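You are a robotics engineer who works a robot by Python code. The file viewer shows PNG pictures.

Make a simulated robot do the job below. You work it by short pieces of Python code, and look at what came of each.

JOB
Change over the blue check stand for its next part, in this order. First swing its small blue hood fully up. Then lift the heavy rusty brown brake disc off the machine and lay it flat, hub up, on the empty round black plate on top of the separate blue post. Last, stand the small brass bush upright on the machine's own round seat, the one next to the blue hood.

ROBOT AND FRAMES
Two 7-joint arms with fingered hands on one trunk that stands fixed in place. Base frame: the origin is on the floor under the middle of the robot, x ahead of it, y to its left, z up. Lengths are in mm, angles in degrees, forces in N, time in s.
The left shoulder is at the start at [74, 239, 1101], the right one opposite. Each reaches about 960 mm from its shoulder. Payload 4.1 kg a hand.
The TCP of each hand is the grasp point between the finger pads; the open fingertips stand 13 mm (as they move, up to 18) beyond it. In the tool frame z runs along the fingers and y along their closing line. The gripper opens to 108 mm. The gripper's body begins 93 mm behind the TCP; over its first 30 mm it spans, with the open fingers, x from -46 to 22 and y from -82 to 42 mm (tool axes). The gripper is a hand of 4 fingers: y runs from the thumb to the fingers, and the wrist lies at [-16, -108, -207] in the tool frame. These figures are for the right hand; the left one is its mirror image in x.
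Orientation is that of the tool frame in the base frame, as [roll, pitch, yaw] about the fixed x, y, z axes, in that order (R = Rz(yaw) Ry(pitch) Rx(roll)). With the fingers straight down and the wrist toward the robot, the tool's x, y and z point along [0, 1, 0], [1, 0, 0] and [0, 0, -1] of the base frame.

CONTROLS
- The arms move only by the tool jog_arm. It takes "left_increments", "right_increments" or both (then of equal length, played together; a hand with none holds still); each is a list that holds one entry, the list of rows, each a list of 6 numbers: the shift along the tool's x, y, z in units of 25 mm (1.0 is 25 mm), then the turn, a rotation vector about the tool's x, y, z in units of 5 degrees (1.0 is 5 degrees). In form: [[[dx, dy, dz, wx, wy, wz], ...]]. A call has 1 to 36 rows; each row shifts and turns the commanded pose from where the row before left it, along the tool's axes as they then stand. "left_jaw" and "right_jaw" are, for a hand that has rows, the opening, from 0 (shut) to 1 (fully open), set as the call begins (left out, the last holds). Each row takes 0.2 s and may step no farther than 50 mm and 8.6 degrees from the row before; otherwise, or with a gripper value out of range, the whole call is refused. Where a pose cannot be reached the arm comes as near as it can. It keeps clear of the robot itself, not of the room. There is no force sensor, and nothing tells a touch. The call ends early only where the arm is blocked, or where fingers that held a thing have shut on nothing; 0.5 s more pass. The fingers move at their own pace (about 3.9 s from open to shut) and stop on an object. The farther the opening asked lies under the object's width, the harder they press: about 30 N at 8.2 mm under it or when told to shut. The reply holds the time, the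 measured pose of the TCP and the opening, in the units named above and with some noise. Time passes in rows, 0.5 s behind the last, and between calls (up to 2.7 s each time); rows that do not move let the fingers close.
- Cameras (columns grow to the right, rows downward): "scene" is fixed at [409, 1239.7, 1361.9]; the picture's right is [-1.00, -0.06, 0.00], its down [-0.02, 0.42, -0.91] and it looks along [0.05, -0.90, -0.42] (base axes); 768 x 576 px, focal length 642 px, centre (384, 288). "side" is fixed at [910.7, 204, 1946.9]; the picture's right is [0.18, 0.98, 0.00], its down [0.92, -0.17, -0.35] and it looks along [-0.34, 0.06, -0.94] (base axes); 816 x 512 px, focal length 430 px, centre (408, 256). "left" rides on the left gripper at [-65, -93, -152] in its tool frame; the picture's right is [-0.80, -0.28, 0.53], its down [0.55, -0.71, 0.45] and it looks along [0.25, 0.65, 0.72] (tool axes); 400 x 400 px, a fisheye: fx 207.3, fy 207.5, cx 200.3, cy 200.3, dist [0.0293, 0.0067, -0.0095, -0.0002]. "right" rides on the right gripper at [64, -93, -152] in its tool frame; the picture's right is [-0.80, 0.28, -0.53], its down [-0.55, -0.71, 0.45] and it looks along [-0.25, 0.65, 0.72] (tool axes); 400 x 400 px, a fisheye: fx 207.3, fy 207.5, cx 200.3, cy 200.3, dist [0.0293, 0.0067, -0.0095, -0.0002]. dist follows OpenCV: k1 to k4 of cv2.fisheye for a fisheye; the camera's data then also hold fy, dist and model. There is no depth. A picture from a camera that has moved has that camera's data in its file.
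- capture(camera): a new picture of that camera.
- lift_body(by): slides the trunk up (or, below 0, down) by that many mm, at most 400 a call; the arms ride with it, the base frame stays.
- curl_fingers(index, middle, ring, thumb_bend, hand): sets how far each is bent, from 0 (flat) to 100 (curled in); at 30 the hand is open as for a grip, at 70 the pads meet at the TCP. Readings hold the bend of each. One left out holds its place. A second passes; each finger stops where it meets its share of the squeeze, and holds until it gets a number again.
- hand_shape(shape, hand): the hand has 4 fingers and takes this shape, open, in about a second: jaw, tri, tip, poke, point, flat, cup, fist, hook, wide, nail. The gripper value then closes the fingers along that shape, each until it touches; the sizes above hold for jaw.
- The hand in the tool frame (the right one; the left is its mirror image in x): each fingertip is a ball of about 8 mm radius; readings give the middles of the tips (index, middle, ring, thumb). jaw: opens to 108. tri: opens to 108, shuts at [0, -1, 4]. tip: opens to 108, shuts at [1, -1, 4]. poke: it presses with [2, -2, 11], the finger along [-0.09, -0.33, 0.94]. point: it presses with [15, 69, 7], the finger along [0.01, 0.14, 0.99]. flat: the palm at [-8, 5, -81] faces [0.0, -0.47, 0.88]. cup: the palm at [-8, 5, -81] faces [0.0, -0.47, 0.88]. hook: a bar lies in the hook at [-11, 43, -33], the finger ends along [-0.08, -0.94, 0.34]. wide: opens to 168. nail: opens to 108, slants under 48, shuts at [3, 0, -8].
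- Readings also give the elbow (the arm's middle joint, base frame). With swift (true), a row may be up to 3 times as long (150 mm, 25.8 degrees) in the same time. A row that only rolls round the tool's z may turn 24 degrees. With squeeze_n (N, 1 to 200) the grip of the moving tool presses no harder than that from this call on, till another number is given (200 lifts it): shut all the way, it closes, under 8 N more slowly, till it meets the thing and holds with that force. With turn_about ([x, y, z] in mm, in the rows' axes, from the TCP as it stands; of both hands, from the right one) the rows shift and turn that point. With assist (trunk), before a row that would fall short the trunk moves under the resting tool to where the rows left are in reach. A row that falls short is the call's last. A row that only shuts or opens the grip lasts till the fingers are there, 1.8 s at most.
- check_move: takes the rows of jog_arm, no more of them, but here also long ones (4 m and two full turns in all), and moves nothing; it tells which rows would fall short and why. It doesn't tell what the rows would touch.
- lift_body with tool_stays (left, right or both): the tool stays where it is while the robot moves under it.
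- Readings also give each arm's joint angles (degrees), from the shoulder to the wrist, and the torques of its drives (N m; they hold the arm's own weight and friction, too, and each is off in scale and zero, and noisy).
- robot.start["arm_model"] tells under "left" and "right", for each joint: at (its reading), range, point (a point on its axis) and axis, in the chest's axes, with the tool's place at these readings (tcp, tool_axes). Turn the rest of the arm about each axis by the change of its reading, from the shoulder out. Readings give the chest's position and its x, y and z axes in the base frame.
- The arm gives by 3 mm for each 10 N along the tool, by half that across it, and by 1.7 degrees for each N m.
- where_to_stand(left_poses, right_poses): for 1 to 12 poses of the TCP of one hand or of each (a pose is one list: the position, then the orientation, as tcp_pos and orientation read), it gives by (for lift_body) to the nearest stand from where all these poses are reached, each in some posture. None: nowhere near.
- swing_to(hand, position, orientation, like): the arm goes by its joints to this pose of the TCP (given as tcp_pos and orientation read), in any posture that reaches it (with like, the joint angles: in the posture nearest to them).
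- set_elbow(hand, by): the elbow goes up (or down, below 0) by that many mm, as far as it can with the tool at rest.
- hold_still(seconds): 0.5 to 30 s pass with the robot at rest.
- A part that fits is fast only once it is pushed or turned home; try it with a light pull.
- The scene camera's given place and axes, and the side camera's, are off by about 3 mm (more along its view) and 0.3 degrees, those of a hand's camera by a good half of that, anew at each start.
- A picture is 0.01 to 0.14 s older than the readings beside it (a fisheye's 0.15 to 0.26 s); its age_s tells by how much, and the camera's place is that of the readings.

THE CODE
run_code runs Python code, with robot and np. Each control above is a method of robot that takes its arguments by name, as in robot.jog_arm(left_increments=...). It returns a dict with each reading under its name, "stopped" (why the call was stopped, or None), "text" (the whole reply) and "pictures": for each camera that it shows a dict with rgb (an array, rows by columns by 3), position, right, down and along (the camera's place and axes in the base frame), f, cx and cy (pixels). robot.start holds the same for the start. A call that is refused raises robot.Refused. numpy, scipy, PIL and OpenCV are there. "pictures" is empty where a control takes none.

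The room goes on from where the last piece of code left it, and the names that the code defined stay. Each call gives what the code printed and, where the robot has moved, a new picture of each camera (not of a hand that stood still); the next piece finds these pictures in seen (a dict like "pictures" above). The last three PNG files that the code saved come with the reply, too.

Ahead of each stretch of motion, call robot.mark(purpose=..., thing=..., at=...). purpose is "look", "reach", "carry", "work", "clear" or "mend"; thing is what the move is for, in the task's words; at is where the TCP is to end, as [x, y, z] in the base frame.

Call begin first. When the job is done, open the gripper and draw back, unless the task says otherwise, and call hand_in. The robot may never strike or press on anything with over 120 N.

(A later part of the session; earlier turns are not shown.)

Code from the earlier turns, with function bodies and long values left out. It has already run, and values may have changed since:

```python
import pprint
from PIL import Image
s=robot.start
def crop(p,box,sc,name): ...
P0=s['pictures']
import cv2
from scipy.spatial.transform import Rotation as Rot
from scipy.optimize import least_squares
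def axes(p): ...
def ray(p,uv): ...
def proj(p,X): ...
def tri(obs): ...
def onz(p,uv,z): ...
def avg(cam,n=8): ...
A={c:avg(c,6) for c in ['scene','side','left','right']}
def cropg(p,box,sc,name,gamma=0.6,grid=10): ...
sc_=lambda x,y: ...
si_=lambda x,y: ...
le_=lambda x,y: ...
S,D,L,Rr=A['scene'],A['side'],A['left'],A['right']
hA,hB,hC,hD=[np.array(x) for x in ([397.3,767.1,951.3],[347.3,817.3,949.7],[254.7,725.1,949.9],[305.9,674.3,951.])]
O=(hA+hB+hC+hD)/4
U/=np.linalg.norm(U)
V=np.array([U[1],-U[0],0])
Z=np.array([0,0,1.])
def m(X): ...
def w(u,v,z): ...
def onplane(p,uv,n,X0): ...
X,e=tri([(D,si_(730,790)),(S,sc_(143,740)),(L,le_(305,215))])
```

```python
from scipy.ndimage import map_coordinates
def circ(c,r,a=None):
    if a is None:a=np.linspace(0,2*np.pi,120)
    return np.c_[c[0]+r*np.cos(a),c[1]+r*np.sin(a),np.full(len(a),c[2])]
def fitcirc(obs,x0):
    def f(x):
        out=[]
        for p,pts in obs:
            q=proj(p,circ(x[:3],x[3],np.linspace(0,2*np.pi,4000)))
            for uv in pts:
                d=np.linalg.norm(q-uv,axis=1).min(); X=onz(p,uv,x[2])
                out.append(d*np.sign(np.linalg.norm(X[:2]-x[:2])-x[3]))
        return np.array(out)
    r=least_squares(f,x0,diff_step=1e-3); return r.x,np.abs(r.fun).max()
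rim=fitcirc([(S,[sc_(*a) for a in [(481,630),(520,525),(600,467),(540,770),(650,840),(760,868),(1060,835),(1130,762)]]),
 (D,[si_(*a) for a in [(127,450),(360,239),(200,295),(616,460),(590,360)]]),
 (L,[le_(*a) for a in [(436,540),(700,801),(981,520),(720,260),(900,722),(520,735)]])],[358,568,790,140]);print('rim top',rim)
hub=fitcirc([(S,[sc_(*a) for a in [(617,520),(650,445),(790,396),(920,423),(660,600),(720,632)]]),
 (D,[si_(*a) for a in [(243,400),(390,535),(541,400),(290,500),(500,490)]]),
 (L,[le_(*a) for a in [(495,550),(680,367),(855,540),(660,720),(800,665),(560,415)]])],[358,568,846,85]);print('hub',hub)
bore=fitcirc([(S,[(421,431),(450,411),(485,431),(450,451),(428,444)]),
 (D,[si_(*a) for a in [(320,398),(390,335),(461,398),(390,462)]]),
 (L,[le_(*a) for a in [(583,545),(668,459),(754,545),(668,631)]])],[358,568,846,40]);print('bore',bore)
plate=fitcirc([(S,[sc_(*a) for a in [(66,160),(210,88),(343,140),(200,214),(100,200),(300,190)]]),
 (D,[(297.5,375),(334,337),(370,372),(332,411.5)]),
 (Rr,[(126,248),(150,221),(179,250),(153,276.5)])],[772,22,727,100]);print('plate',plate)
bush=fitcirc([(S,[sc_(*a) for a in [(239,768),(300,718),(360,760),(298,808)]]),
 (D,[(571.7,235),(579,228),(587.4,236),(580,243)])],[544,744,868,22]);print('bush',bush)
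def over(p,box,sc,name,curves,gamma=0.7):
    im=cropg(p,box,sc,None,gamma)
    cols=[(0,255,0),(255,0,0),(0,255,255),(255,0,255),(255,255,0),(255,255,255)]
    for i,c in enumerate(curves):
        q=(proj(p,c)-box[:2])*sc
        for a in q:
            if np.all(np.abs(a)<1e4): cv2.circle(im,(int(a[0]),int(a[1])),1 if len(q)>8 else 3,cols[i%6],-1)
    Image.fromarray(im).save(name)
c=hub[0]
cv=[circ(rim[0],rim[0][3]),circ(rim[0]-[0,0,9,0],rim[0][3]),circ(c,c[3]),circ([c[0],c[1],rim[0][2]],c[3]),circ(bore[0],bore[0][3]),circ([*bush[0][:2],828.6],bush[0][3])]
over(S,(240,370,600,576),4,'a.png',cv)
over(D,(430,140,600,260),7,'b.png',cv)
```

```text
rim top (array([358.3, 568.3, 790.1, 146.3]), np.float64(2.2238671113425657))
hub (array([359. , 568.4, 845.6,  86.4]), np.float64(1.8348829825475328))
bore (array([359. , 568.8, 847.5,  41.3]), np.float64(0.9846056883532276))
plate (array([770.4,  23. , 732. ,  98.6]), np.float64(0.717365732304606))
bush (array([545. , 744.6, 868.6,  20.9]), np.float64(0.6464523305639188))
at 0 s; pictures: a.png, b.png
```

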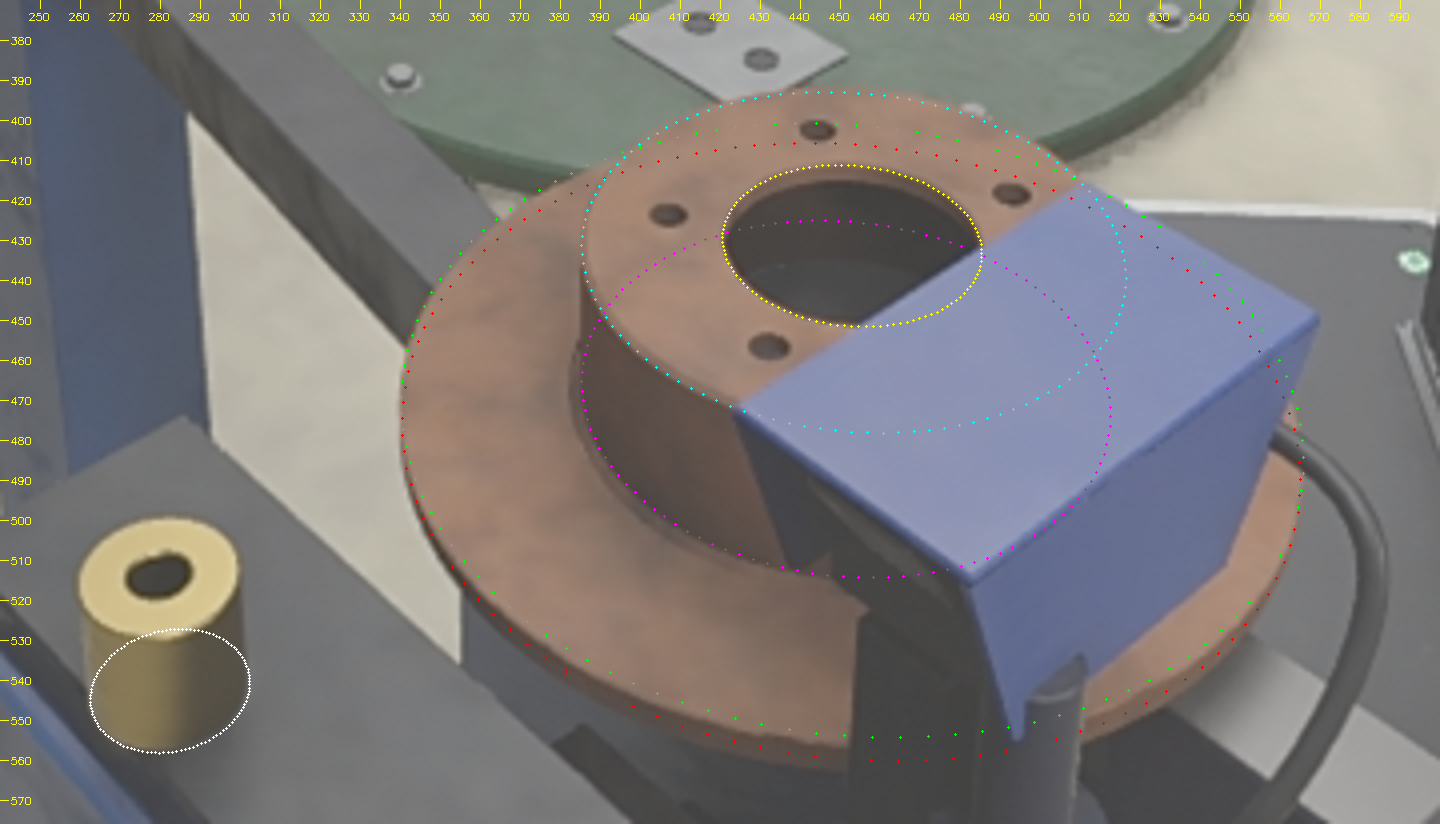

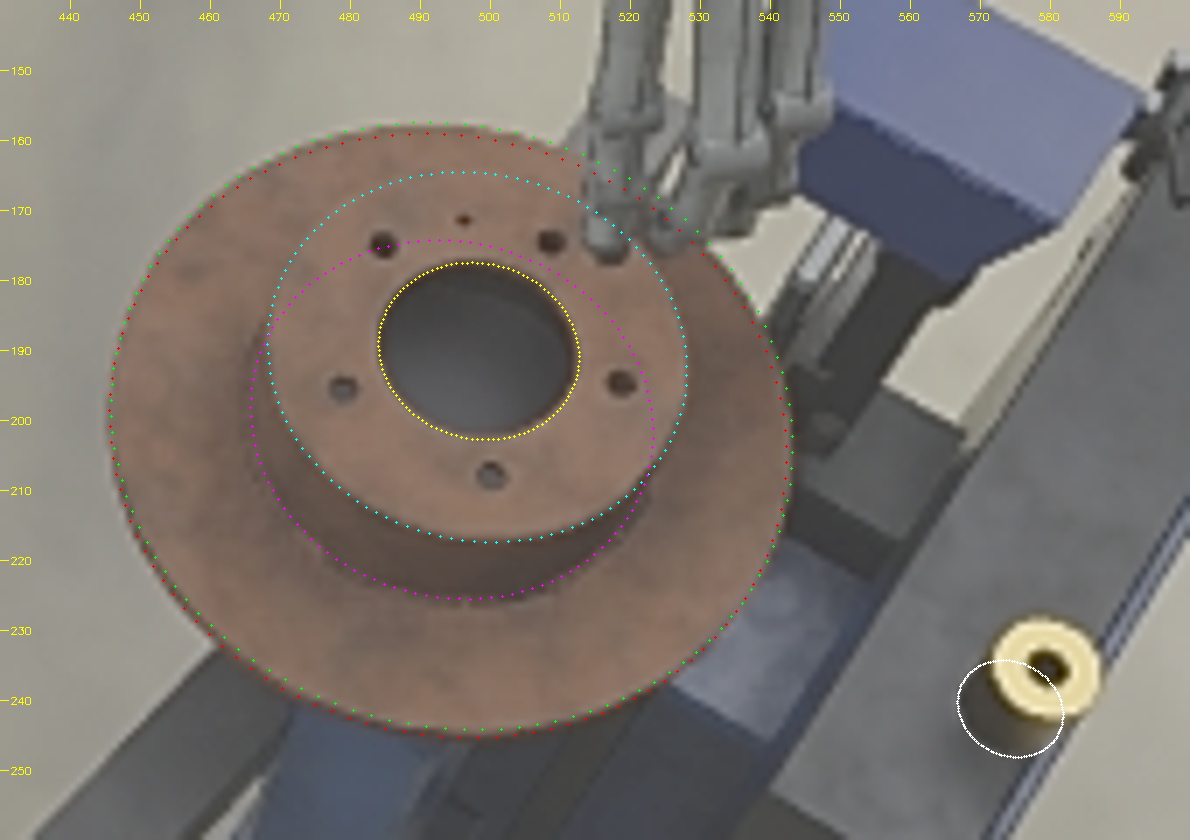

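```python
AM=s['arm_model']
st=dict(s)
def Rof(o): return Rot.from_euler('xyz',o,degrees=True).as_matrix()
def oof(R): return Rot.from_matrix(R).as_euler('xyz',degrees=True)
def rotv(a,deg): a=np.array(a,float); return Rot.from_rotvec(a/np.linalg.norm(a)*np.radians(deg)).as_matrix()
def _rod(a,t):
    K=np.array([[0,-a[2],a[1]],[a[2],0,-a[0]],[-a[1],a[0],0]]);return np.eye(3)+np.sin(t)*K+(1-np.cos(t))*K@K
AX={h:[np.array(a)/np.linalg.norm(a) for a in AM[h]['axis']] for h in AM}
def fk(h,q,dz=0):
    M=AM[h];R=np.eye(3);t=np.zeros(3);pts=[];axs=[]
    for i in range(7):
        p=np.array(M['point'][i]);pts.append(R@p+t);axs.append(R@AX[h][i])
        Ri=_rod(AX[h][i],np.radians(q[i]-M['at'][i]))
        t=t+R@(p-Ri@p);R=R@Ri
    C=np.array(s['chest axes']).T;c=np.array(s['chest position'])+[0,0,dz]
    return C@(R@M['tcp']+t)+c, C@R@np.array(M['tool_axes']).T, np.array(pts)@C.T+c, np.array(axs)@C.T
for h in AM: print(fk(h,s[h+'_joint angles'])[:2])
def ik(h,p,R,q0,dz=0,wq=0.02,marg=3):
    rg=np.array(AM[h]['range']);q0=np.clip(q0,rg[:,0]+marg+.1,rg[:,1]-marg-.1)
    def f(q):
        P,Q,_,_=fk(h,q,dz)
        return np.r_[P-p,300*Rot.from_matrix(Q@R.T).as_rotvec(),wq*(q-q0)]
    def J(q):
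        P,Q,pts,axs=fk(h,q,dz)
        return np.r_[np.cross(axs,P-pts).T*np.pi/180,300*axs.T*np.pi/180,wq*np.eye(7)]
    r=least_squares(f,q0,jac=J,bounds=(rg[:,0]+marg,rg[:,1]-marg),max_nfev=60)
    return r.x,np.linalg.norm(r.fun[:6])
def iks(h,p,R,dz=0,n=20):
    rg=np.array(AM[h]['range']);rs=np.random.RandomState(0);out=[]
    for _ in range(n):
        q,e=ik(h,p,R,rs.uniform(rg[:,0],rg[:,1]),dz,wq=0.005)
        if e<1: out.append((np.min(np.minimum(q-rg[:,0],rg[:,1]-q)),q,fk(h,q,dz)[2][3]))
    return sorted(out,key=lambda a:-a[0])
def Ryz(y,z):
    z=np.array(z,float);z/=np.linalg.norm(z);y=np.array(y,float);y=y-z*(y@z);y/=np.linalg.norm(y);return np.c_[np.cross(y,z),y,z]
def hd(a): return np.array([np.cos(np.radians(a)),np.sin(np.radians(a)),0])
def Rup(head,pitch): # y up / forward, z pitched down
    c,s_=np.cos(np.radians(pitch)),np.sin(np.radians(pitch));return Ryz(Z*c+hd(head)*s_,hd(head)*c-Z*s_)
def Rdn(head,pitch=0): # thumb on top
    c,s_=np.cos(np.radians(pitch)),np.sin(np.radians(pitch));return Ryz(-(Z*c+hd(head)*s_),hd(head)*c-Z*s_)
th=np.array([7.2,-60.9,2.6])
q=np.array(s['left_joint angles'])
for pitch,tp in [(60,w(-140,80,1080)),(30,w(-130,20,980)),(10,w(-110,0,930)),(10,w(-48,0,930)),(30,w(-20,0,1010)),(50,w(60,0,1040))]:
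    R=Rup(45,pitch);q,e=ik('left',tp-R@th,R,q);print(pitch,q,round(e,1),fk('left',q)[2][3])
DC=np.array([358.5,568.5,782]);PC=np.array([771,22.5,735])
for nm,C,a in [('pick',DC,135),('place',PC,90)]:
  for h,ang,head in [('left',a,a-180+25),('right',a-180,a-25)]:
    for dz in [0,-150]:
        o=iks(h,C+121*hd(ang),Rdn(head),dz,12);print(nm,h,dz,len(o))
        for x in o[:4]:print('   ',round(x[0]),x[1],x[2])
cropg(S,(270,0,500,170),5,'a.png')
```

```text
(array([ 443.9,  503.9, 1206.6]), array([[-0.,  1.,  0.],
       [ 1.,  0.,  0.],
       [ 0.,  0., -1.]]))
(array([ 574.6,   90.6, 1233.6]), array([[ 0.,  1.,  0.],
       [ 1., -0.,  0.],
       [ 0.,  0., -1.]]))
60 [  -2.8   61.6   57.9  141.    40.8 -112.    38.3] 33.1 [ 73.9 589.3 940.7]
30 [-55.7  39.   41.6 141.  -29.8 -41.   86.7] 0.1 [-221.1  455.   951.2]
10 [-23.9   4.9  53.3 127.9 -39.1   1.2  64.2] 0.0 [-74.4 289.7 746.2]
10 [-17.8  11.9  52.8 119.8 -39.3  -0.2  63. ] 0.0 [-35.  339.  743.5]
30 [-37.4  46.3  46.7 127.7  -8.5 -39.9  64.9] 0.0 [-121.5  515.2  907. ]
50 [-42.8  71.7  50.7 112.5  24.2 -49.2  60.8] 0.0 [ -66.6  597.4 1047.2]
pick left 0 7
    36 [  -8.8  110.9  -75.2   89.3 -123.7  -57.6   26.6] [  74.7  608.6 1207.3]
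    36 [   7.2  110.9  -91.    89.5 -124.8  -57.4   26.8] [  74.   608.6 1207.4]
    36 [ -22.2  110.9  -62.1   89.  -122.8  -57.8   26.5] [  75.3  608.4 1207.2]
    33 [-32.5  31.4  56.3  86.8 -84.1  82.2 -78.3] [-121.9  446.5  835.7]
pick left -150 7
    27 [-38.8  42.2  64.6  96.3 -75.2  85.1 -61.5] [-142.   497.2  752.4]
    17 [-48.6  46.5  58.3  96.7 -65.9  73.9 -65.5] [-175.1  505.4  805.1]
    15 [  15.2  132.1  -91.5   99.9 -134.8  -58.5   42. ] [  41.   546.3 1179.3]
    14 [ -22.5  132.6  -71.4   97.6 -117.   -72.1   31.8] [ 124.4  545.8 1174.8]
pick right 0 8
    6 [ 72.1 -16.7 -72.7  55.2  96.4 -40.7 137.2] [381.1 -31.4 964.1]
    5 [  87.2  -17.7 -118.    42.1   10.2   30.6  -99. ] [ 389.6  -10.2 1020.2]
    5 [  82.7  -17.7 -110.2   37.7   -6.5   33.3  -91.2] [ 385.8  -14.9 1000.1]
    5 [  91.7  -18.3 -124.4   46.3   27.    29.1 -108.1] [ 389.6   -2.1 1041.1]
pick right -150 7
    15 [ 101.8   -7.5 -105.4   55.9   -2.8   30.3  -80.9] [421.9 -33.9 977.4]
    15 [ 109.    -7.9 -114.6   61.9   23.    27.6  -97. ] [ 412.   -21.7 1014.1]
    15 [ 87.6  -8.  -70.4  70.3  99.8 -41.4 154.3] [426.7 -52.5 910.4]
    14 [ 92.2  -8.9 -88.9  49.  -35.6  38.2 -64.7] [422.5 -40.4 926.3]
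place left 0 11
    52 [ 49.8  42.8 -67.1  54.5 -43.3  39.9 -85.2] [368.6 436.1 936.6]
    49 [ 42.3  35.8 -41.1  51.1 -70.5  51.2 -77.6] [351.8 411.8 889.8]
    49 [ 41.6  34.7 -37.9  50.8 -73.7  52.7 -77.2] [350.1 407.7 884.5]
    43 [ 50.4  45.3 -58.4  76.1 106.9 -37.  129.5] [368.1 449.5 952.6]
place left -150 12
    68 [ 62.4  55.3 -73.3  69.9 -43.2  39.6 -69.1] [377.9 480.8 890.2]
    67 [ 60.2  54.3 -68.4  69.1 -48.1  41.7 -66.8] [375.9 479.4 878.4]
    62 [ 51.6  48.1 -46.7  66.6 -68.2  52.6 -59.5] [368.  464.  824.5]
    60 [ 50.   46.4 -42.   66.2 -72.4  55.1 -58.5] [366.6 458.5 812.8]
place right 0 12
    54 [ 51.2  40.  -68.4  55.7 -46.3  36.5 -80.7] [ 379.1 -417.1  934.2]
    51 [ 43.7  33.4 -43.6  52.6 -72.7  47.9 -73.4] [ 360.6 -394.4  888. ]
    50 [ 42.9  32.5 -40.7  52.4 -75.6  49.3 -73. ] [ 358.6 -390.6  882.9]
    44 [ 61.7  45.2 -77.8  76.6 120.2 -24.8 128.4] [ 403.7 -428.6 1001.7]
place right -150 12
    69 [ 64.1  52.  -73.9  70.7 -47.4  36.8 -63.5] [ 392.7 -460.7  888.1]
    68 [ 62.5  51.3 -70.4  70.1 -51.   38.5 -61.8] [ 391.1 -459.7  879.3]
    65 [ 53.4  45.2 -48.3  67.8 -71.9  50.1 -54.4] [ 381.4 -444.3  822.6]
    63 [ 52.1  43.8 -44.5  67.5 -75.2  52.3 -53.7] [ 379.9 -439.8  812.9]
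at 0 s; pictures: a.png
```

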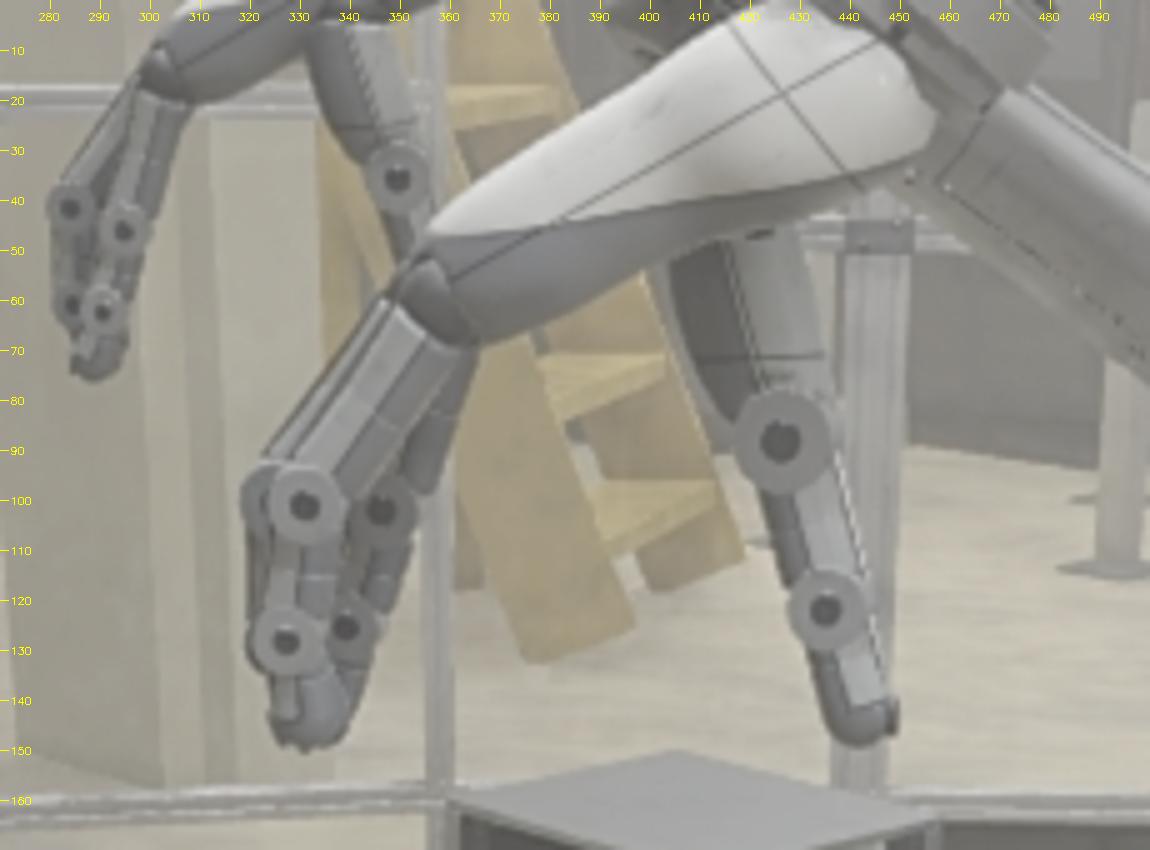

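```python
for uv in [(558,478),(575,492),(584,515),(575,548),(555,575)]:
    print(uv,[m(onplane(S,uv,V,w(0,v,0))) for v in (0,-30,-60)])
for uv in [(218,384),(210,398),(207,399),(247,390),(260,396.5),(254,376),(269,380)]:
    print('L',uv,[m(onz(L,uv,z)) for z in (900,850,800,700,600)])
for a,b in [((605,565),(260,396.5)),((603,567),(230,367))]:
    X,e=tri([(S,a),(L,b)]);print(m(X),e)
from scipy.interpolate import CubicSpline,PchipInterpolator
from scipy.spatial.transform import RotationSpline,Slerp
def cur(h): return np.array(st[h+'_tcp_pos'],float),Rof(st[h+'_orientation'])
def path(wps,step=30,ang=6,n=None,ease=True):
    P=np.array([a[0] for a in wps],float);Rs=Rot.from_matrix([a[1] for a in wps])
    d=[max(np.linalg.norm(P[i+1]-P[i])/step,np.degrees((Rs[i].inv()*Rs[i+1]).magnitude())/ang,1e-3) for i in range(len(P)-1)]
    T=np.r_[0,np.cumsum(d)]
    if n is None:n=max(1,int(np.ceil(T[-1]))+(2 if ease and T[-1]>2 else 0))
    v=np.ones(n)
    if ease and n>=5: v[0]=v[-1]=.35;v[1]=v[-2]=.75
    t=np.cumsum(v)/v.sum()*T[-1];t[-1]=T[-1]
    fp=PchipInterpolator(T,P);fr=RotationSpline(T,Rs) if len(P)>2 else Slerp(T,Rs)
    return [(fp(x),fr(x).as_matrix()) for x in t]
def rows(p0,poses):
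    p,R=p0;out=[]
    for q,Q in poses:
        out.append([float(x) for x in np.r_[R.T@(q-p)/25,np.degrees(Rot.from_matrix(R.T@Q).as_rotvec())/5]]);p,R=q,Q
    return out
def upd(r,hs=('left','right')):
    st.update({k:v for k,v in r.items() if k!='pictures'})
    print('t',r.get('time_s'),'stopped',r['stopped'],'chest',r.get('chest position'))
    for h in hs:
        print(h,*[r.get(h+'_'+k) for k in ['tcp_pos','orientation','gripper_width']],'\n  q',r.get(h+'_joint angles'),'elbow',r.get(h+'_elbow'),'\n  tq',r.get(h+'_joint torques'),'\n  tips',r.get(h+'_fingertips'),r.get(h+'_bend'))
def dzz(): return st['chest position'][2]-s['chest position'][2]
def sim(h,poses,every=3,q=None,dz=None):
    q=np.array(st[h+'_joint angles'] if q is None else q);dz=dzz() if dz is None else dz
    for i,(p,R) in enumerate(poses):
        q,e=ik(h,p,R,q,dz)
        if i%every==0 or i==len(poses)-1 or e>1:print(i,p,q,round(e,1),'elb',fk(h,q,dz)[2][3],'wr',fk(h,q,dz)[2][5])
    return q
def byth(tp,R): return (np.array(tp)-R@th,R)
p0=cur('left')
pl=path([p0,byth(w(-125,20,1060),Rup(15,45)),byth(w(-120,-15,935),Rup(25,8))],step=35,ang=6.5)
sim('left',pl,2)
print(robot.check_move(left_increments=[rows(p0,pl)])['text'])
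```

```text
(558, 478) [array([-114.8,   -0. ,  860.3]), array([-60.6, -30. , 912.3]), array([ -6.4, -60. , 964.3])]
(575, 492) [array([-159.5,    0. ,  812.2]), array([-100.7,  -30. ,  869.2]), array([-41.8, -60. , 926.1])]
(584, 515) [array([-192.8,   -0. ,  753.7]), array([-130.6,  -30. ,  816.7]), array([-68.3, -60. , 879.7])]
(575, 548) [array([-183.9,   -0. ,  702.9]), array([-122.6,  -30. ,  771.2]), array([-61.2, -60. , 839.5])]
(555, 575) [array([-142.8,    0. ,  685.8]), array([-85.7, -30. , 755.8]), array([-28.6, -60. , 825.9])]
L (218, 384) [array([-50.3, -16.8, 900. ]), array([-34.4, -44.5, 850. ]), array([-18.5, -72.1, 800. ]), array([  13.2, -127.4,  700. ]), array([  45. , -182.7,  600. ])]
L (210, 398) [array([-49. , -62.4, 900. ]), array([-33. , -95.1, 850. ]), array([ -17. , -127.7,  800. ]), array([  15., -193.,  700.]), array([  47.1, -258.3,  600. ])]
L (207, 399) [array([-43.7, -69.7, 900. ]), array([ -27.1, -103.1,  850. ]), array([ -10.5, -136.6,  800. ]), array([  22.8, -203.5,  700. ]), array([  56. , -270.4,  600. ])]
L (247, 390) [array([-116.3,    5.5,  900. ]), array([-107.6,  -19.7,  850. ]), array([-99. , -44.9, 800. ]), array([-81.7, -95.3, 700. ]), array([ -64.4, -145.8,  600. ])]
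L (260, 396.5) [array([-148.5,    4.8,  900. ]), array([-143.4,  -20.4,  850. ]), array([-138.3,  -45.7,  800. ]), array([-128.1,  -96.3,  700. ]), array([-117.9, -146.8,  600. ])]
L (254, 376) [array([-115.7,   43.6,  900. ]), array([-107. ,   22.6,  850. ]), array([-98.3,   1.6, 800. ]), array([-80.9, -40.5, 700. ]), array([-63.4, -82.5, 600. ])]
L (269, 380) [array([-148.7,   49.4,  900. ]), array([-143.7,   29.1,  850. ]), array([-138.6,    8.7,  800. ]), array([-128.4,  -32.1,  700. ]), array([-118.3,  -72.9,  600. ])]
[-134.2  -63.7  763.5] [array([ 0.5, -0.1]), array([-0. , -0.2])]
[-54.1 -45.2 809.1] [array([-47.6,  -2.7]), array([ 1.2, 16.6])]
0 [ 438.1  515.  1200.7] [   8.9   93.7   42.6  117.1   96.7 -100.3   32.3] 0.0 elb [ 107.8  619.  1150.7] wr [ 322.7  529.3 1403.8]
2 [ 396.1  558.  1181.4] [   4.6   79.    58.1  125.1   86.7 -107.2   28.3] 0.0 elb [ 101.8  620.1 1055.2] wr [ 246.7  560.9 1361.5]
4 [ 353.6  600.1 1156.8] [   1.7   65.7   70.5  131.4   79.  -107.7   20.3] 0.0 elb [ 88.9 600.9 970.2] wr [ 171.7  588.5 1303.7]
6 [ 318.1  631.3 1129.9] [   1.2   53.5   79.7  135.9   73.9 -103.9   10.9] 0.0 elb [ 83.  565.9 897.3] wr [ 112.2  603.6 1237.7]
8 [ 291.1  648.3 1101.2] [  3.   41.3  87.  139.7  71.6 -97.8   0.8] 0.0 elb [ 91.4 516.1 833.9] wr [  70.4  604.2 1165.5]
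10 [ 269.2  657.8 1069.6] [  25.9   33.6  101.8  141.    69.3 -112.   -18.1] 0.4 elb [231.3 467.  832.2] wr [  43.3  599.4 1087.5]
12 [ 251.4  664.7 1034.9] [  29.4   26.   113.8  139.6   76.7 -105.7  -30.9] 0.0 elb [254.2 420.  811.1] wr [  30.2  594.2 1005.3]
14 [ 240.9  667.3 1002.4] [  32.9   20.7  123.7  135.7   85.4 -101.5  -42.2] 0.0 elb [274.5 383.4 803.5] wr [ 31.4 590.  932. ]
15 [239.4 667.4 995.7] [  33.6   19.8  125.6  134.7   87.2 -100.8  -44.4] 0.0 elb [278.4 376.7 802.9] wr [ 33.2 589.1 917.4]
every row is in reach
left fingertips at the last pose, as now bent (base frame): [[253.0, 664.0, 1057.0], [245.0, 681.0, 1058.0], [234.0, 696.0, 1059.0], [229.0, 671.0, 937.0]]
at 0 s; pictures: scene, side
```

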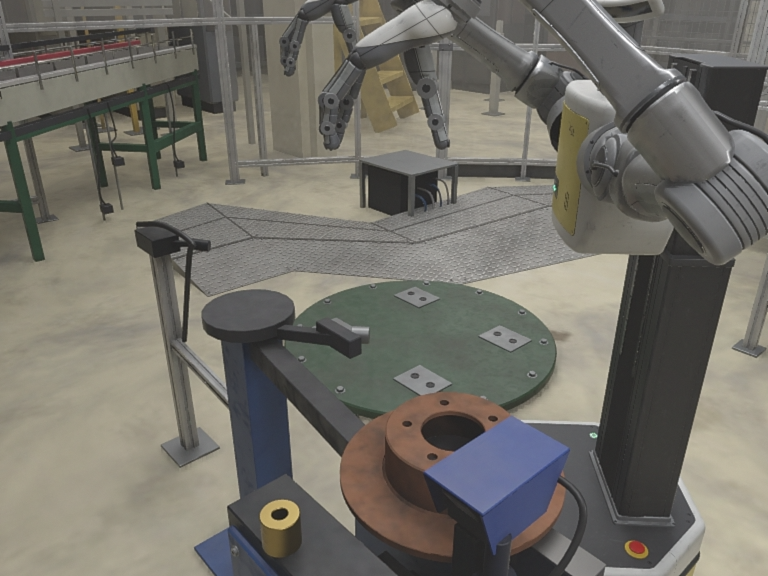

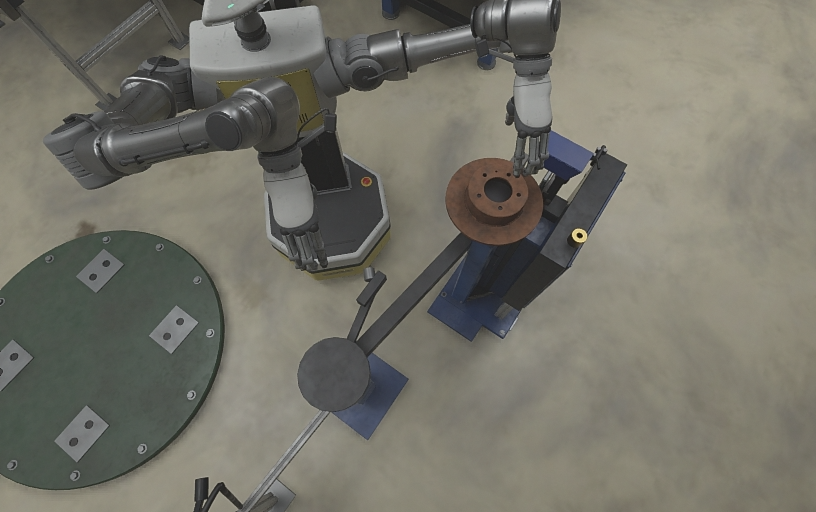

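```python
pl=path([p0,byth(w(-105,-5,1075),Rup(3,48)),byth(w(-115,-20,938),Rup(15,8))],step=35,ang=6.5)
sim('left',pl,2)
print([round(np.linalg.norm(p+R@[16,-108,-207]-[74,239,1101])) for p,R in pl])
print(robot.check_move(left_increments=[rows(p0,pl)])['text'])
for uv in [(442,488),(448,513),(457,521),(454,524),(480,522),(484,541)]:
    print(uv,[m(onplane(S,uv,V,w(0,v,0))) for v in (30,20,0,-20,-30)])
for uv in [(569,180),(566,184),(562.5,184.5),(549,204),(556,176)]:
    print('D',uv,[m(onplane(D,uv,V,w(0,v,0))) for v in (30,20,0,-20,-30)])
```

```text
0 [ 437.3  517.7 1201.1] [   8.9   93.4   42.9  116.5   96.9 -100.5   31.4] 0.0 elb [ 108.   619.3 1148.9] wr [ 322.   533.7 1404.2]
2 [ 391.5  574.1 1183.7] [   5.    78.3   59.8  121.    89.  -107.7   22.8] 0.0 elb [ 102.7  619.6 1051. ] wr [ 242.7  589.  1363.7]
4 [ 345.8  628.2 1160.7] [   3.1   66.1   73.6  122.5   84.9 -108.7   10.6] 0.0 elb [ 93.5 601.9 973.6] wr [ 164.2  641.8 1307.8]
6 [ 309.5  662.6 1135. ] [   3.5   56.2   84.   123.5   83.8 -106.6    0.2] 0.0 elb [ 92.4 575.  913.6] wr [ 102.2  672.3 1243.3]
8 [ 284.2  670.7 1106.9] [   5.7   46.1   92.1  127.3   84.2 -103.1   -7.6] 0.0 elb [103.8 536.8 858.5] wr [  59.3  671.4 1171.9]
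10 [ 263.3  672.  1075.1] [  9.3  35.7 100.  130.5  86.  -99.  -16.6] 0.0 elb [126.1 487.3 811.2] wr [  30.3  658.9 1093.5]
12 [ 247.2  672.8 1039.4] [ 14.   26.2 108.3 131.   90.1 -94.8 -27.6] 0.0 elb [157.2 432.6 778.5] wr [  16.7  644.7 1010.1]
14 [ 239.3  673.1 1005.7] [ 18.8  19.2 115.3 128.5  95.7 -91.8 -38.5] 0.0 elb [188.  387.4 764.1] wr [ 19.6 633.6 935.4]
15 [238.6 673.1 998.7] [ 19.7  18.  116.6 127.7  97.1 -91.4 -40.8] 0.0 elb [194.1 379.3 762.7] wr [ 21.9 631.8 920.4]
[490, 479, 469, 464, 462, 460, 457, 449, 438, 429, 422, 419, 419, 425, 431, 435]
every row is in reach
left fingertips at the last pose, as now bent (base frame): [[251.0, 667.0, 1060.0], [246.0, 685.0, 1061.0], [238.0, 702.0, 1062.0], [229.0, 678.0, 940.0]]
(442, 488) [array([ 46.7,  30. , 923.8]), array([ 58. ,  20. , 937.5]), array([ 80.6,   0. , 965. ]), array([103.3, -20. , 992.4]), array([ 114.6,  -30. , 1006.1])]
(448, 513) [array([ 35.8,  30. , 884.8]), array([ 47.5,  20. , 899.7]), array([ 70.8,   0. , 929.6]), array([ 94.1, -20. , 959.5]), array([105.8, -30. , 974.4])]
(457, 521) [array([ 21. ,  30. , 864.2]), array([ 33.1,  20. , 879.8]), array([ 57.4,   0. , 911. ]), array([ 81.6, -20. , 942.1]), array([ 93.7, -30. , 957.7])]
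(454, 524) [array([ 25.5,  30. , 863.1]), array([ 37.4,  20. , 878.8]), array([ 61.4,  -0. , 910. ]), array([ 85.4, -20. , 941.2]), array([ 97.4, -30. , 956.8])]
(480, 522) [array([-17.8,  30. , 836.8]), array([ -4.5,  20. , 853.3]), array([ 22.2,  -0. , 886.1]), array([ 48.8, -20. , 919. ]), array([ 62.2, -30. , 935.4])]
(484, 541) [array([-28.1,  30. , 801.7]), array([-14.4,  20. , 819.2]), array([ 12.9,  -0. , 854.3]), array([ 40.2, -20. , 889.4]), array([ 53.9, -30. , 906.9])]
D (569, 180) [array([ 49.2,  30. , 885.6]), array([ 49.4,  20. , 871.8]), array([ 50. ,  -0. , 844.1]), array([ 50.6, -20. , 816.4]), array([ 50.8, -30. , 802.5])]
D (566, 184) [array([ 48.6,  30. , 862.6]), array([ 48.9,  20. , 848.5]), array([ 49.4,   0. , 820.2]), array([ 49.9, -20. , 791.9]), array([ 50.2, -30. , 777.8])]
D (562.5, 184.5) [array([ 41.2,  30. , 852.4]), array([ 41.4,  20. , 838.1]), array([ 41.7,  -0. , 809.6]), array([ 42.1, -20. , 781. ]), array([ 42.3, -30. , 766.7])]
D (549, 204) [array([ 40.2,  30. , 728.5]), array([ 40.4,  20. , 712.6]), array([ 40.7,  -0. , 680.8]), array([ 41.1, -20. , 649. ]), array([ 41.2, -30. , 633.1])]
D (556, 176) [array([ 12.8,  30. , 872.5]), array([ 12.6,  20. , 858.5]), array([ 12.2,   0. , 830.5]), array([ 11.8, -20. , 802.4]), array([ 11.6, -30. , 788.4])]
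at 0 s; pictures: scene, side
```

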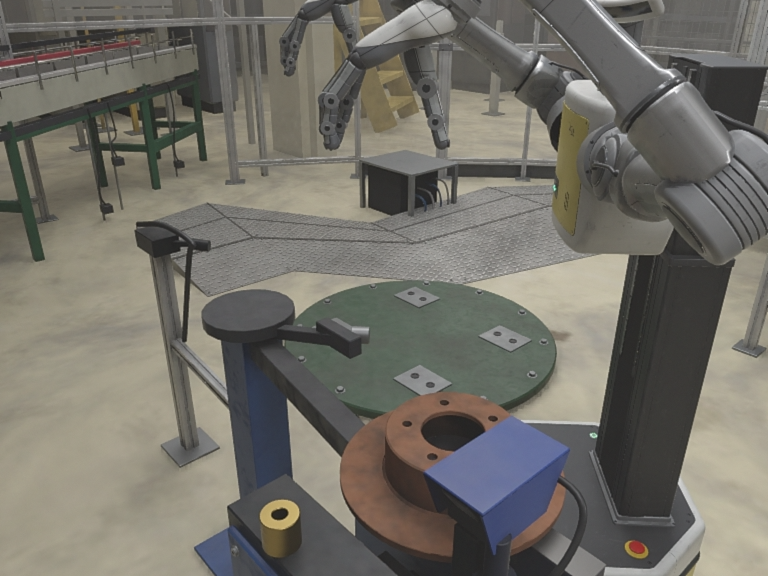

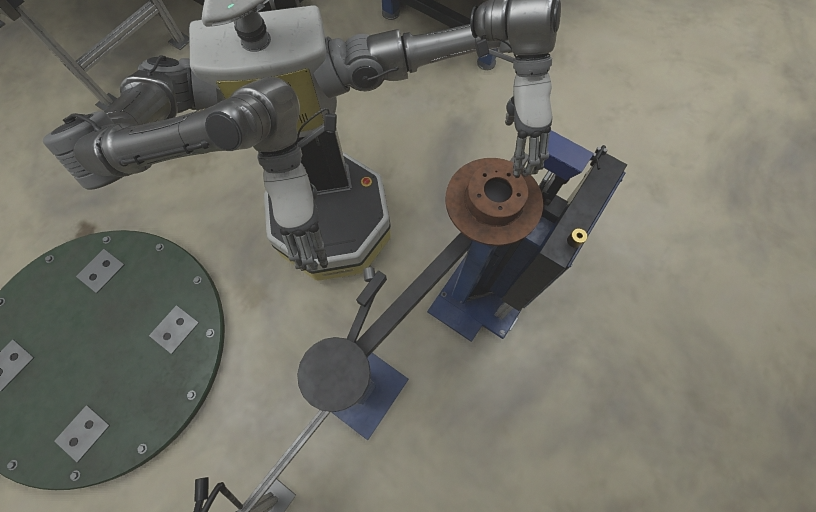

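```python
robot.mark(purpose='reach',thing='small blue hood',at=[float(x) for x in pl[-1][0]])
r=robot.jog_arm(left_increments=[rows(p0,pl[:10])]);upd(r,['left'])
L1=avg('left',3)
cmd={'left':pl[9],'right':cur('right')}
if r['left_elbow'][0]<150 and not r['stopped']:
    r=robot.jog_arm(left_increments=[rows(pl[9],pl[10:])]);upd(r,['left']);cmd['left']=pl[-1]
print(cmd['left'][0],oof(cmd['left'][1]))
L2=avg('left',6)
cropg(L1,(0,0,400,400),3,'a.png',0.7,20)
cropg(L2,(0,0,400,400),3,'b.png',0.7,20)
```

```text
t 3.1 stopped None chest [3.2, 1.9, 1100.1]
left [271.7, 670.9, 1093.9] [128.1, -0.7, 95.2] 107.5 
  q [-3.9, 40.3, 93.7, 129.8, 88.8, -89.4, -10.5] elbow [41.7, 510.2, 828.5] 
  tq [0.34, 17.5, -0.64, 3.2, 0.1, 1.62, 0.02] 
  tips [[-9.4, 60.4, 4.3], [10.2, 61.9, 3.2], [28.8, 61.4, 0.1], [7.2, -60.9, 2.6]] [30.0, 30.0, 30.0, 30.0]
t 4.8 stopped None chest [3.3, 2.2, 1100.6]
left [235.3, 672.6, 1001.3] [98.1, -0.1, 105.1] 107.5 
  q [10.1, 14.2, 109.5, 128.2, 101.2, -79.5, -42.0] elbow [133.0, 364.4, 742.1] 
  tq [1.54, 12.18, -3.59, 6.5, 0.72, 1.07, -0.02] 
  tips [[-9.4, 60.4, 4.3], [10.2, 61.9, 3.2], [28.8, 61.4, 0.1], [7.2, -60.9, 2.6]] [30.0, 30.0, 30.0, 30.0]
[238.6 673.1 998.7] [ 98.   0. 105.]
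at 5 s; pictures: scene, left, side, a.png, b.png
```

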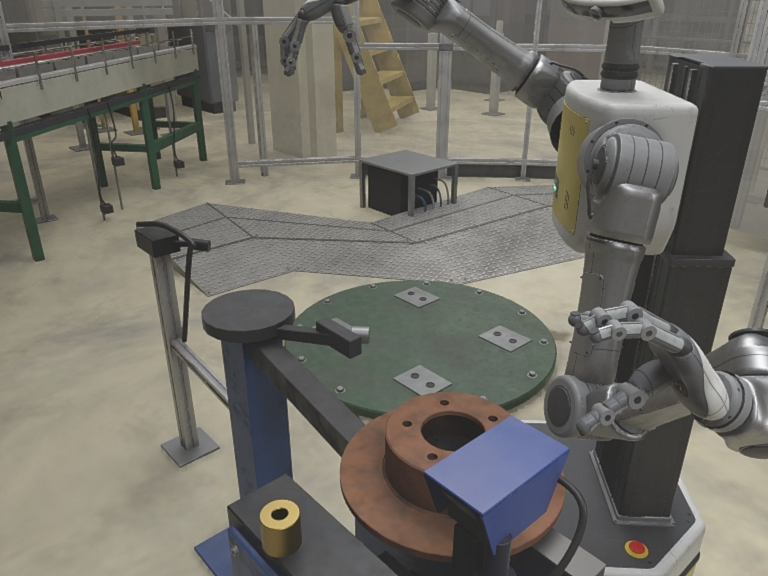

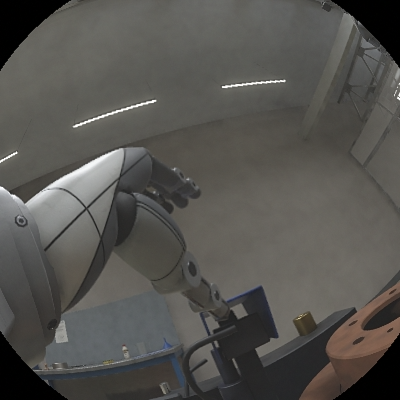

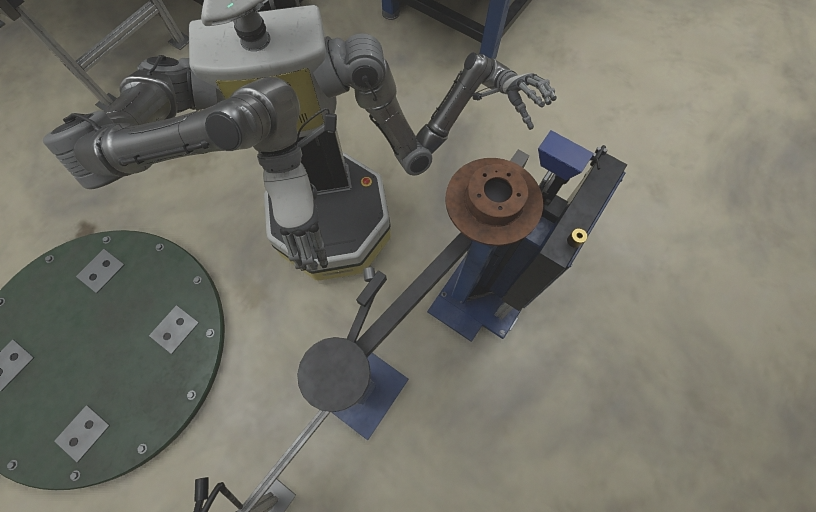

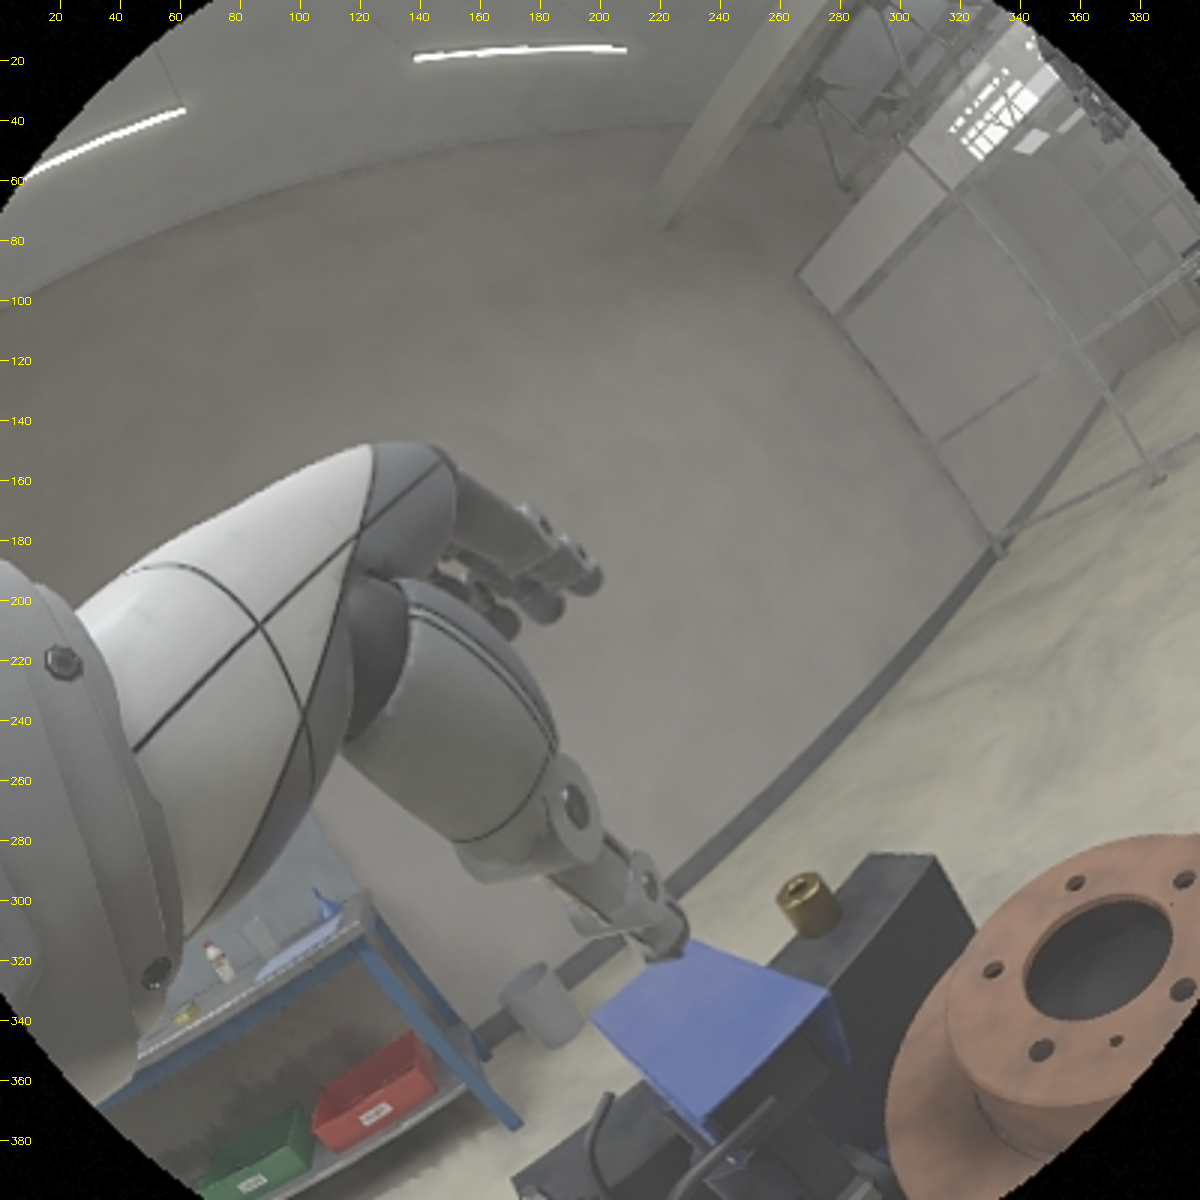

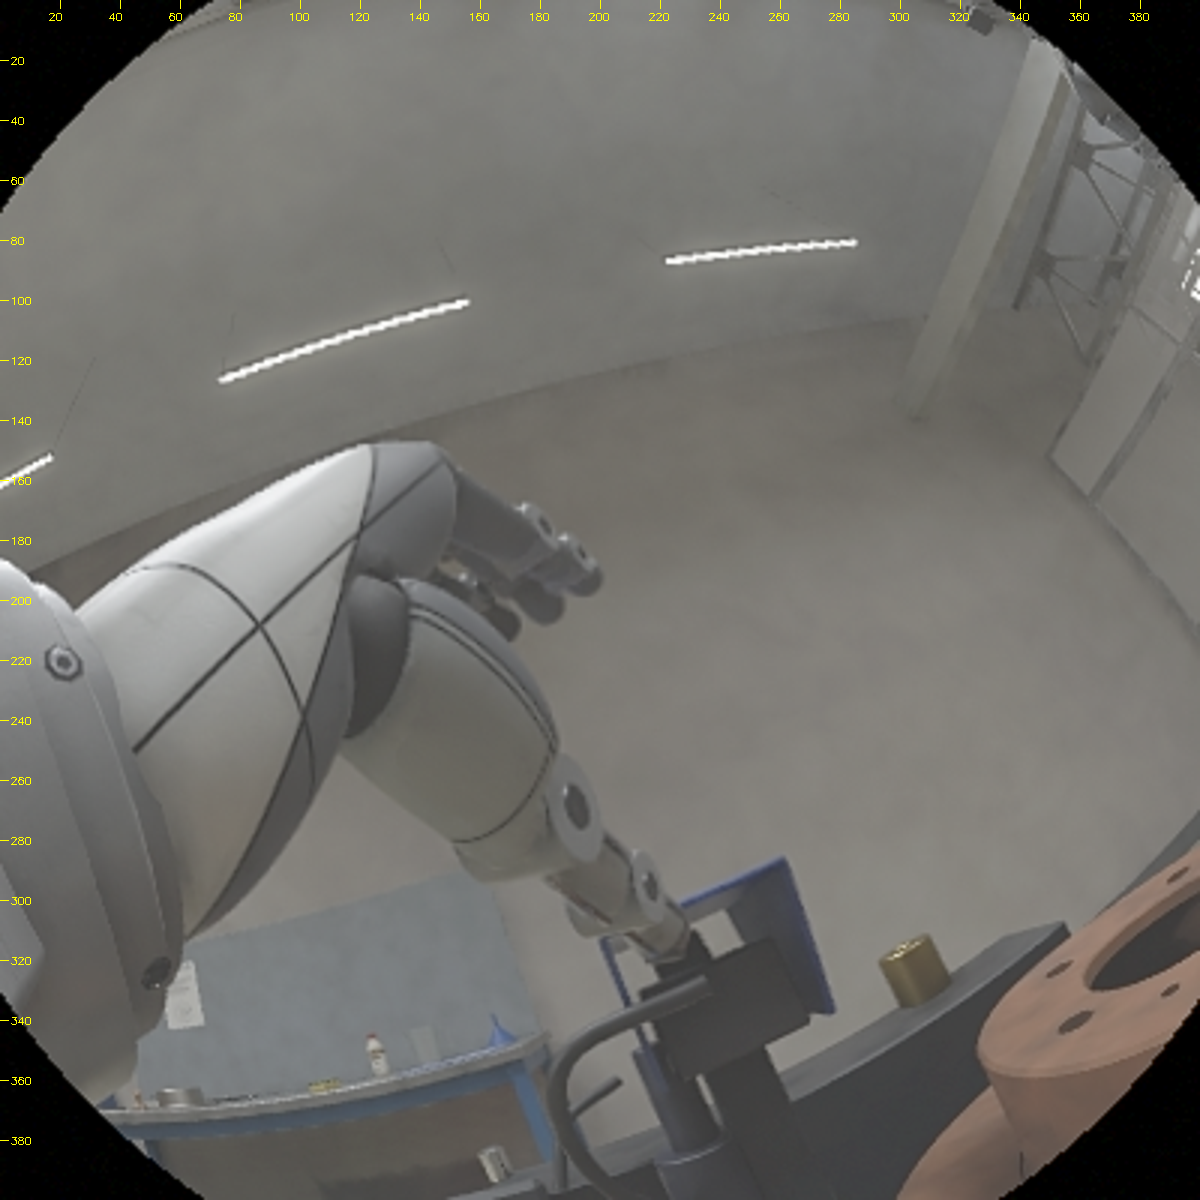

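```python
def hoodpts(ang=0,hu=55,hz=935):
    c=[(65,951),(-65,951),(-39,887),(44,887),(65,951)]
    out=[]
    def T(u,z):
        a=np.radians(ang);du,dz=u-hu,z-hz
        return hu+du*np.cos(a)+dz*np.sin(a),hz-du*np.sin(a)+dz*np.cos(a)
    for v in (-36,36):
        for i in range(4):
            for t in np.linspace(0,1,12):
                u,z=T(*(np.array(c[i])*(1-t)+np.array(c[i+1])*t));out.append(w(u,v,z))
    for i in (0,1):
        for v in np.linspace(-36,36,12):
            u,z=T(*c[i]);out.append(w(u,v,z))
    return np.array(out)
cropg(L2,(175,275,295,400),9,'a.png',0.45)
cropg(L1,(180,300,310,400),9,'b.png',0.45)
over(L2,(175,275,295,400),8,'c.png',[hoodpts()])
for a,b in [((257,366),(236,327)),((222,391),(198,345))]:
    X,e=tri([(L1,a),(L2,b)]);print(m(X),e)
for uv in [(256,313),(270,341),(228,360),(214,333),(242,303),(249,315),(232,310),(237,320)]:
    print(uv,[m(onplane(L2,uv,U,w(u,0,0))) for u in (-40,-20,0,20,50)])
print(m(L2['position']),m(L1['position']))
```

```text
[-50.8  -8.8 919. ] [array([ 0.5, -0.5]), array([-0.8,  0.4])]
[-36.4 -58.1 915.1] [array([ 2.9, -2.6]), array([-4.3,  1.5])]
(256, 313) [array([-40. ,  21. , 923.7]), array([-20. ,  25.8, 923.2]), array([  0. ,  30.6, 922.7]), array([ 20. ,  35.5, 922.2]), array([ 50. ,  42.7, 921.4])]
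(270, 341) [array([-40. ,  21.9, 886.4]), array([-20. ,  26.8, 882.9]), array([ -0. ,  31.6, 879.4]), array([ 20. ,  36.5, 875.8]), array([ 50. ,  43.8, 870.6])]
(228, 360) [array([-40. , -29.1, 887. ]), array([-20. , -28.3, 883.5]), array([ -0. , -27.6, 880. ]), array([ 20. , -26.8, 876.6]), array([ 50. , -25.7, 871.4])]
(214, 333) [array([-40. , -31.5, 921.8]), array([-20. , -31. , 921.2]), array([  0. , -30.4, 920.5]), array([ 20. , -29.9, 919.9]), array([ 50. , -29. , 918.9])]
(242, 303) [array([-40. ,  11.1, 941.4]), array([-20. ,  15.1, 942.3]), array([  0. ,  19.1, 943.2]), array([ 20. ,  23.1, 944.2]), array([ 50. ,  29.1, 945.6])]
(249, 315) [array([-40. ,  12.6, 925. ]), array([-20. ,  16.8, 924.7]), array([ -0. ,  20.9, 924.3]), array([ 20. ,  25. , 923.9]), array([ 50. ,  31.2, 923.3])]
(232, 310) [array([-40. ,  -2.8, 938.5]), array([-20. ,   0.1, 939.2]), array([ -0. ,   3. , 939.9]), array([ 20. ,   5.8, 940.6]), array([ 50. ,  10.2, 941.7])]
(237, 320) [array([-40. ,  -2.2, 925.5]), array([-20. ,   0.7, 925.2]), array([ -0. ,   3.6, 924.8]), array([ 20. ,   6.6, 924.5]), array([ 50. ,  11. , 923.9])]
[-286.7  -38.4  929.8] [-268.5  -49.8 1113.4]
at 5 s; pictures: a.png, b.png, c.png
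```

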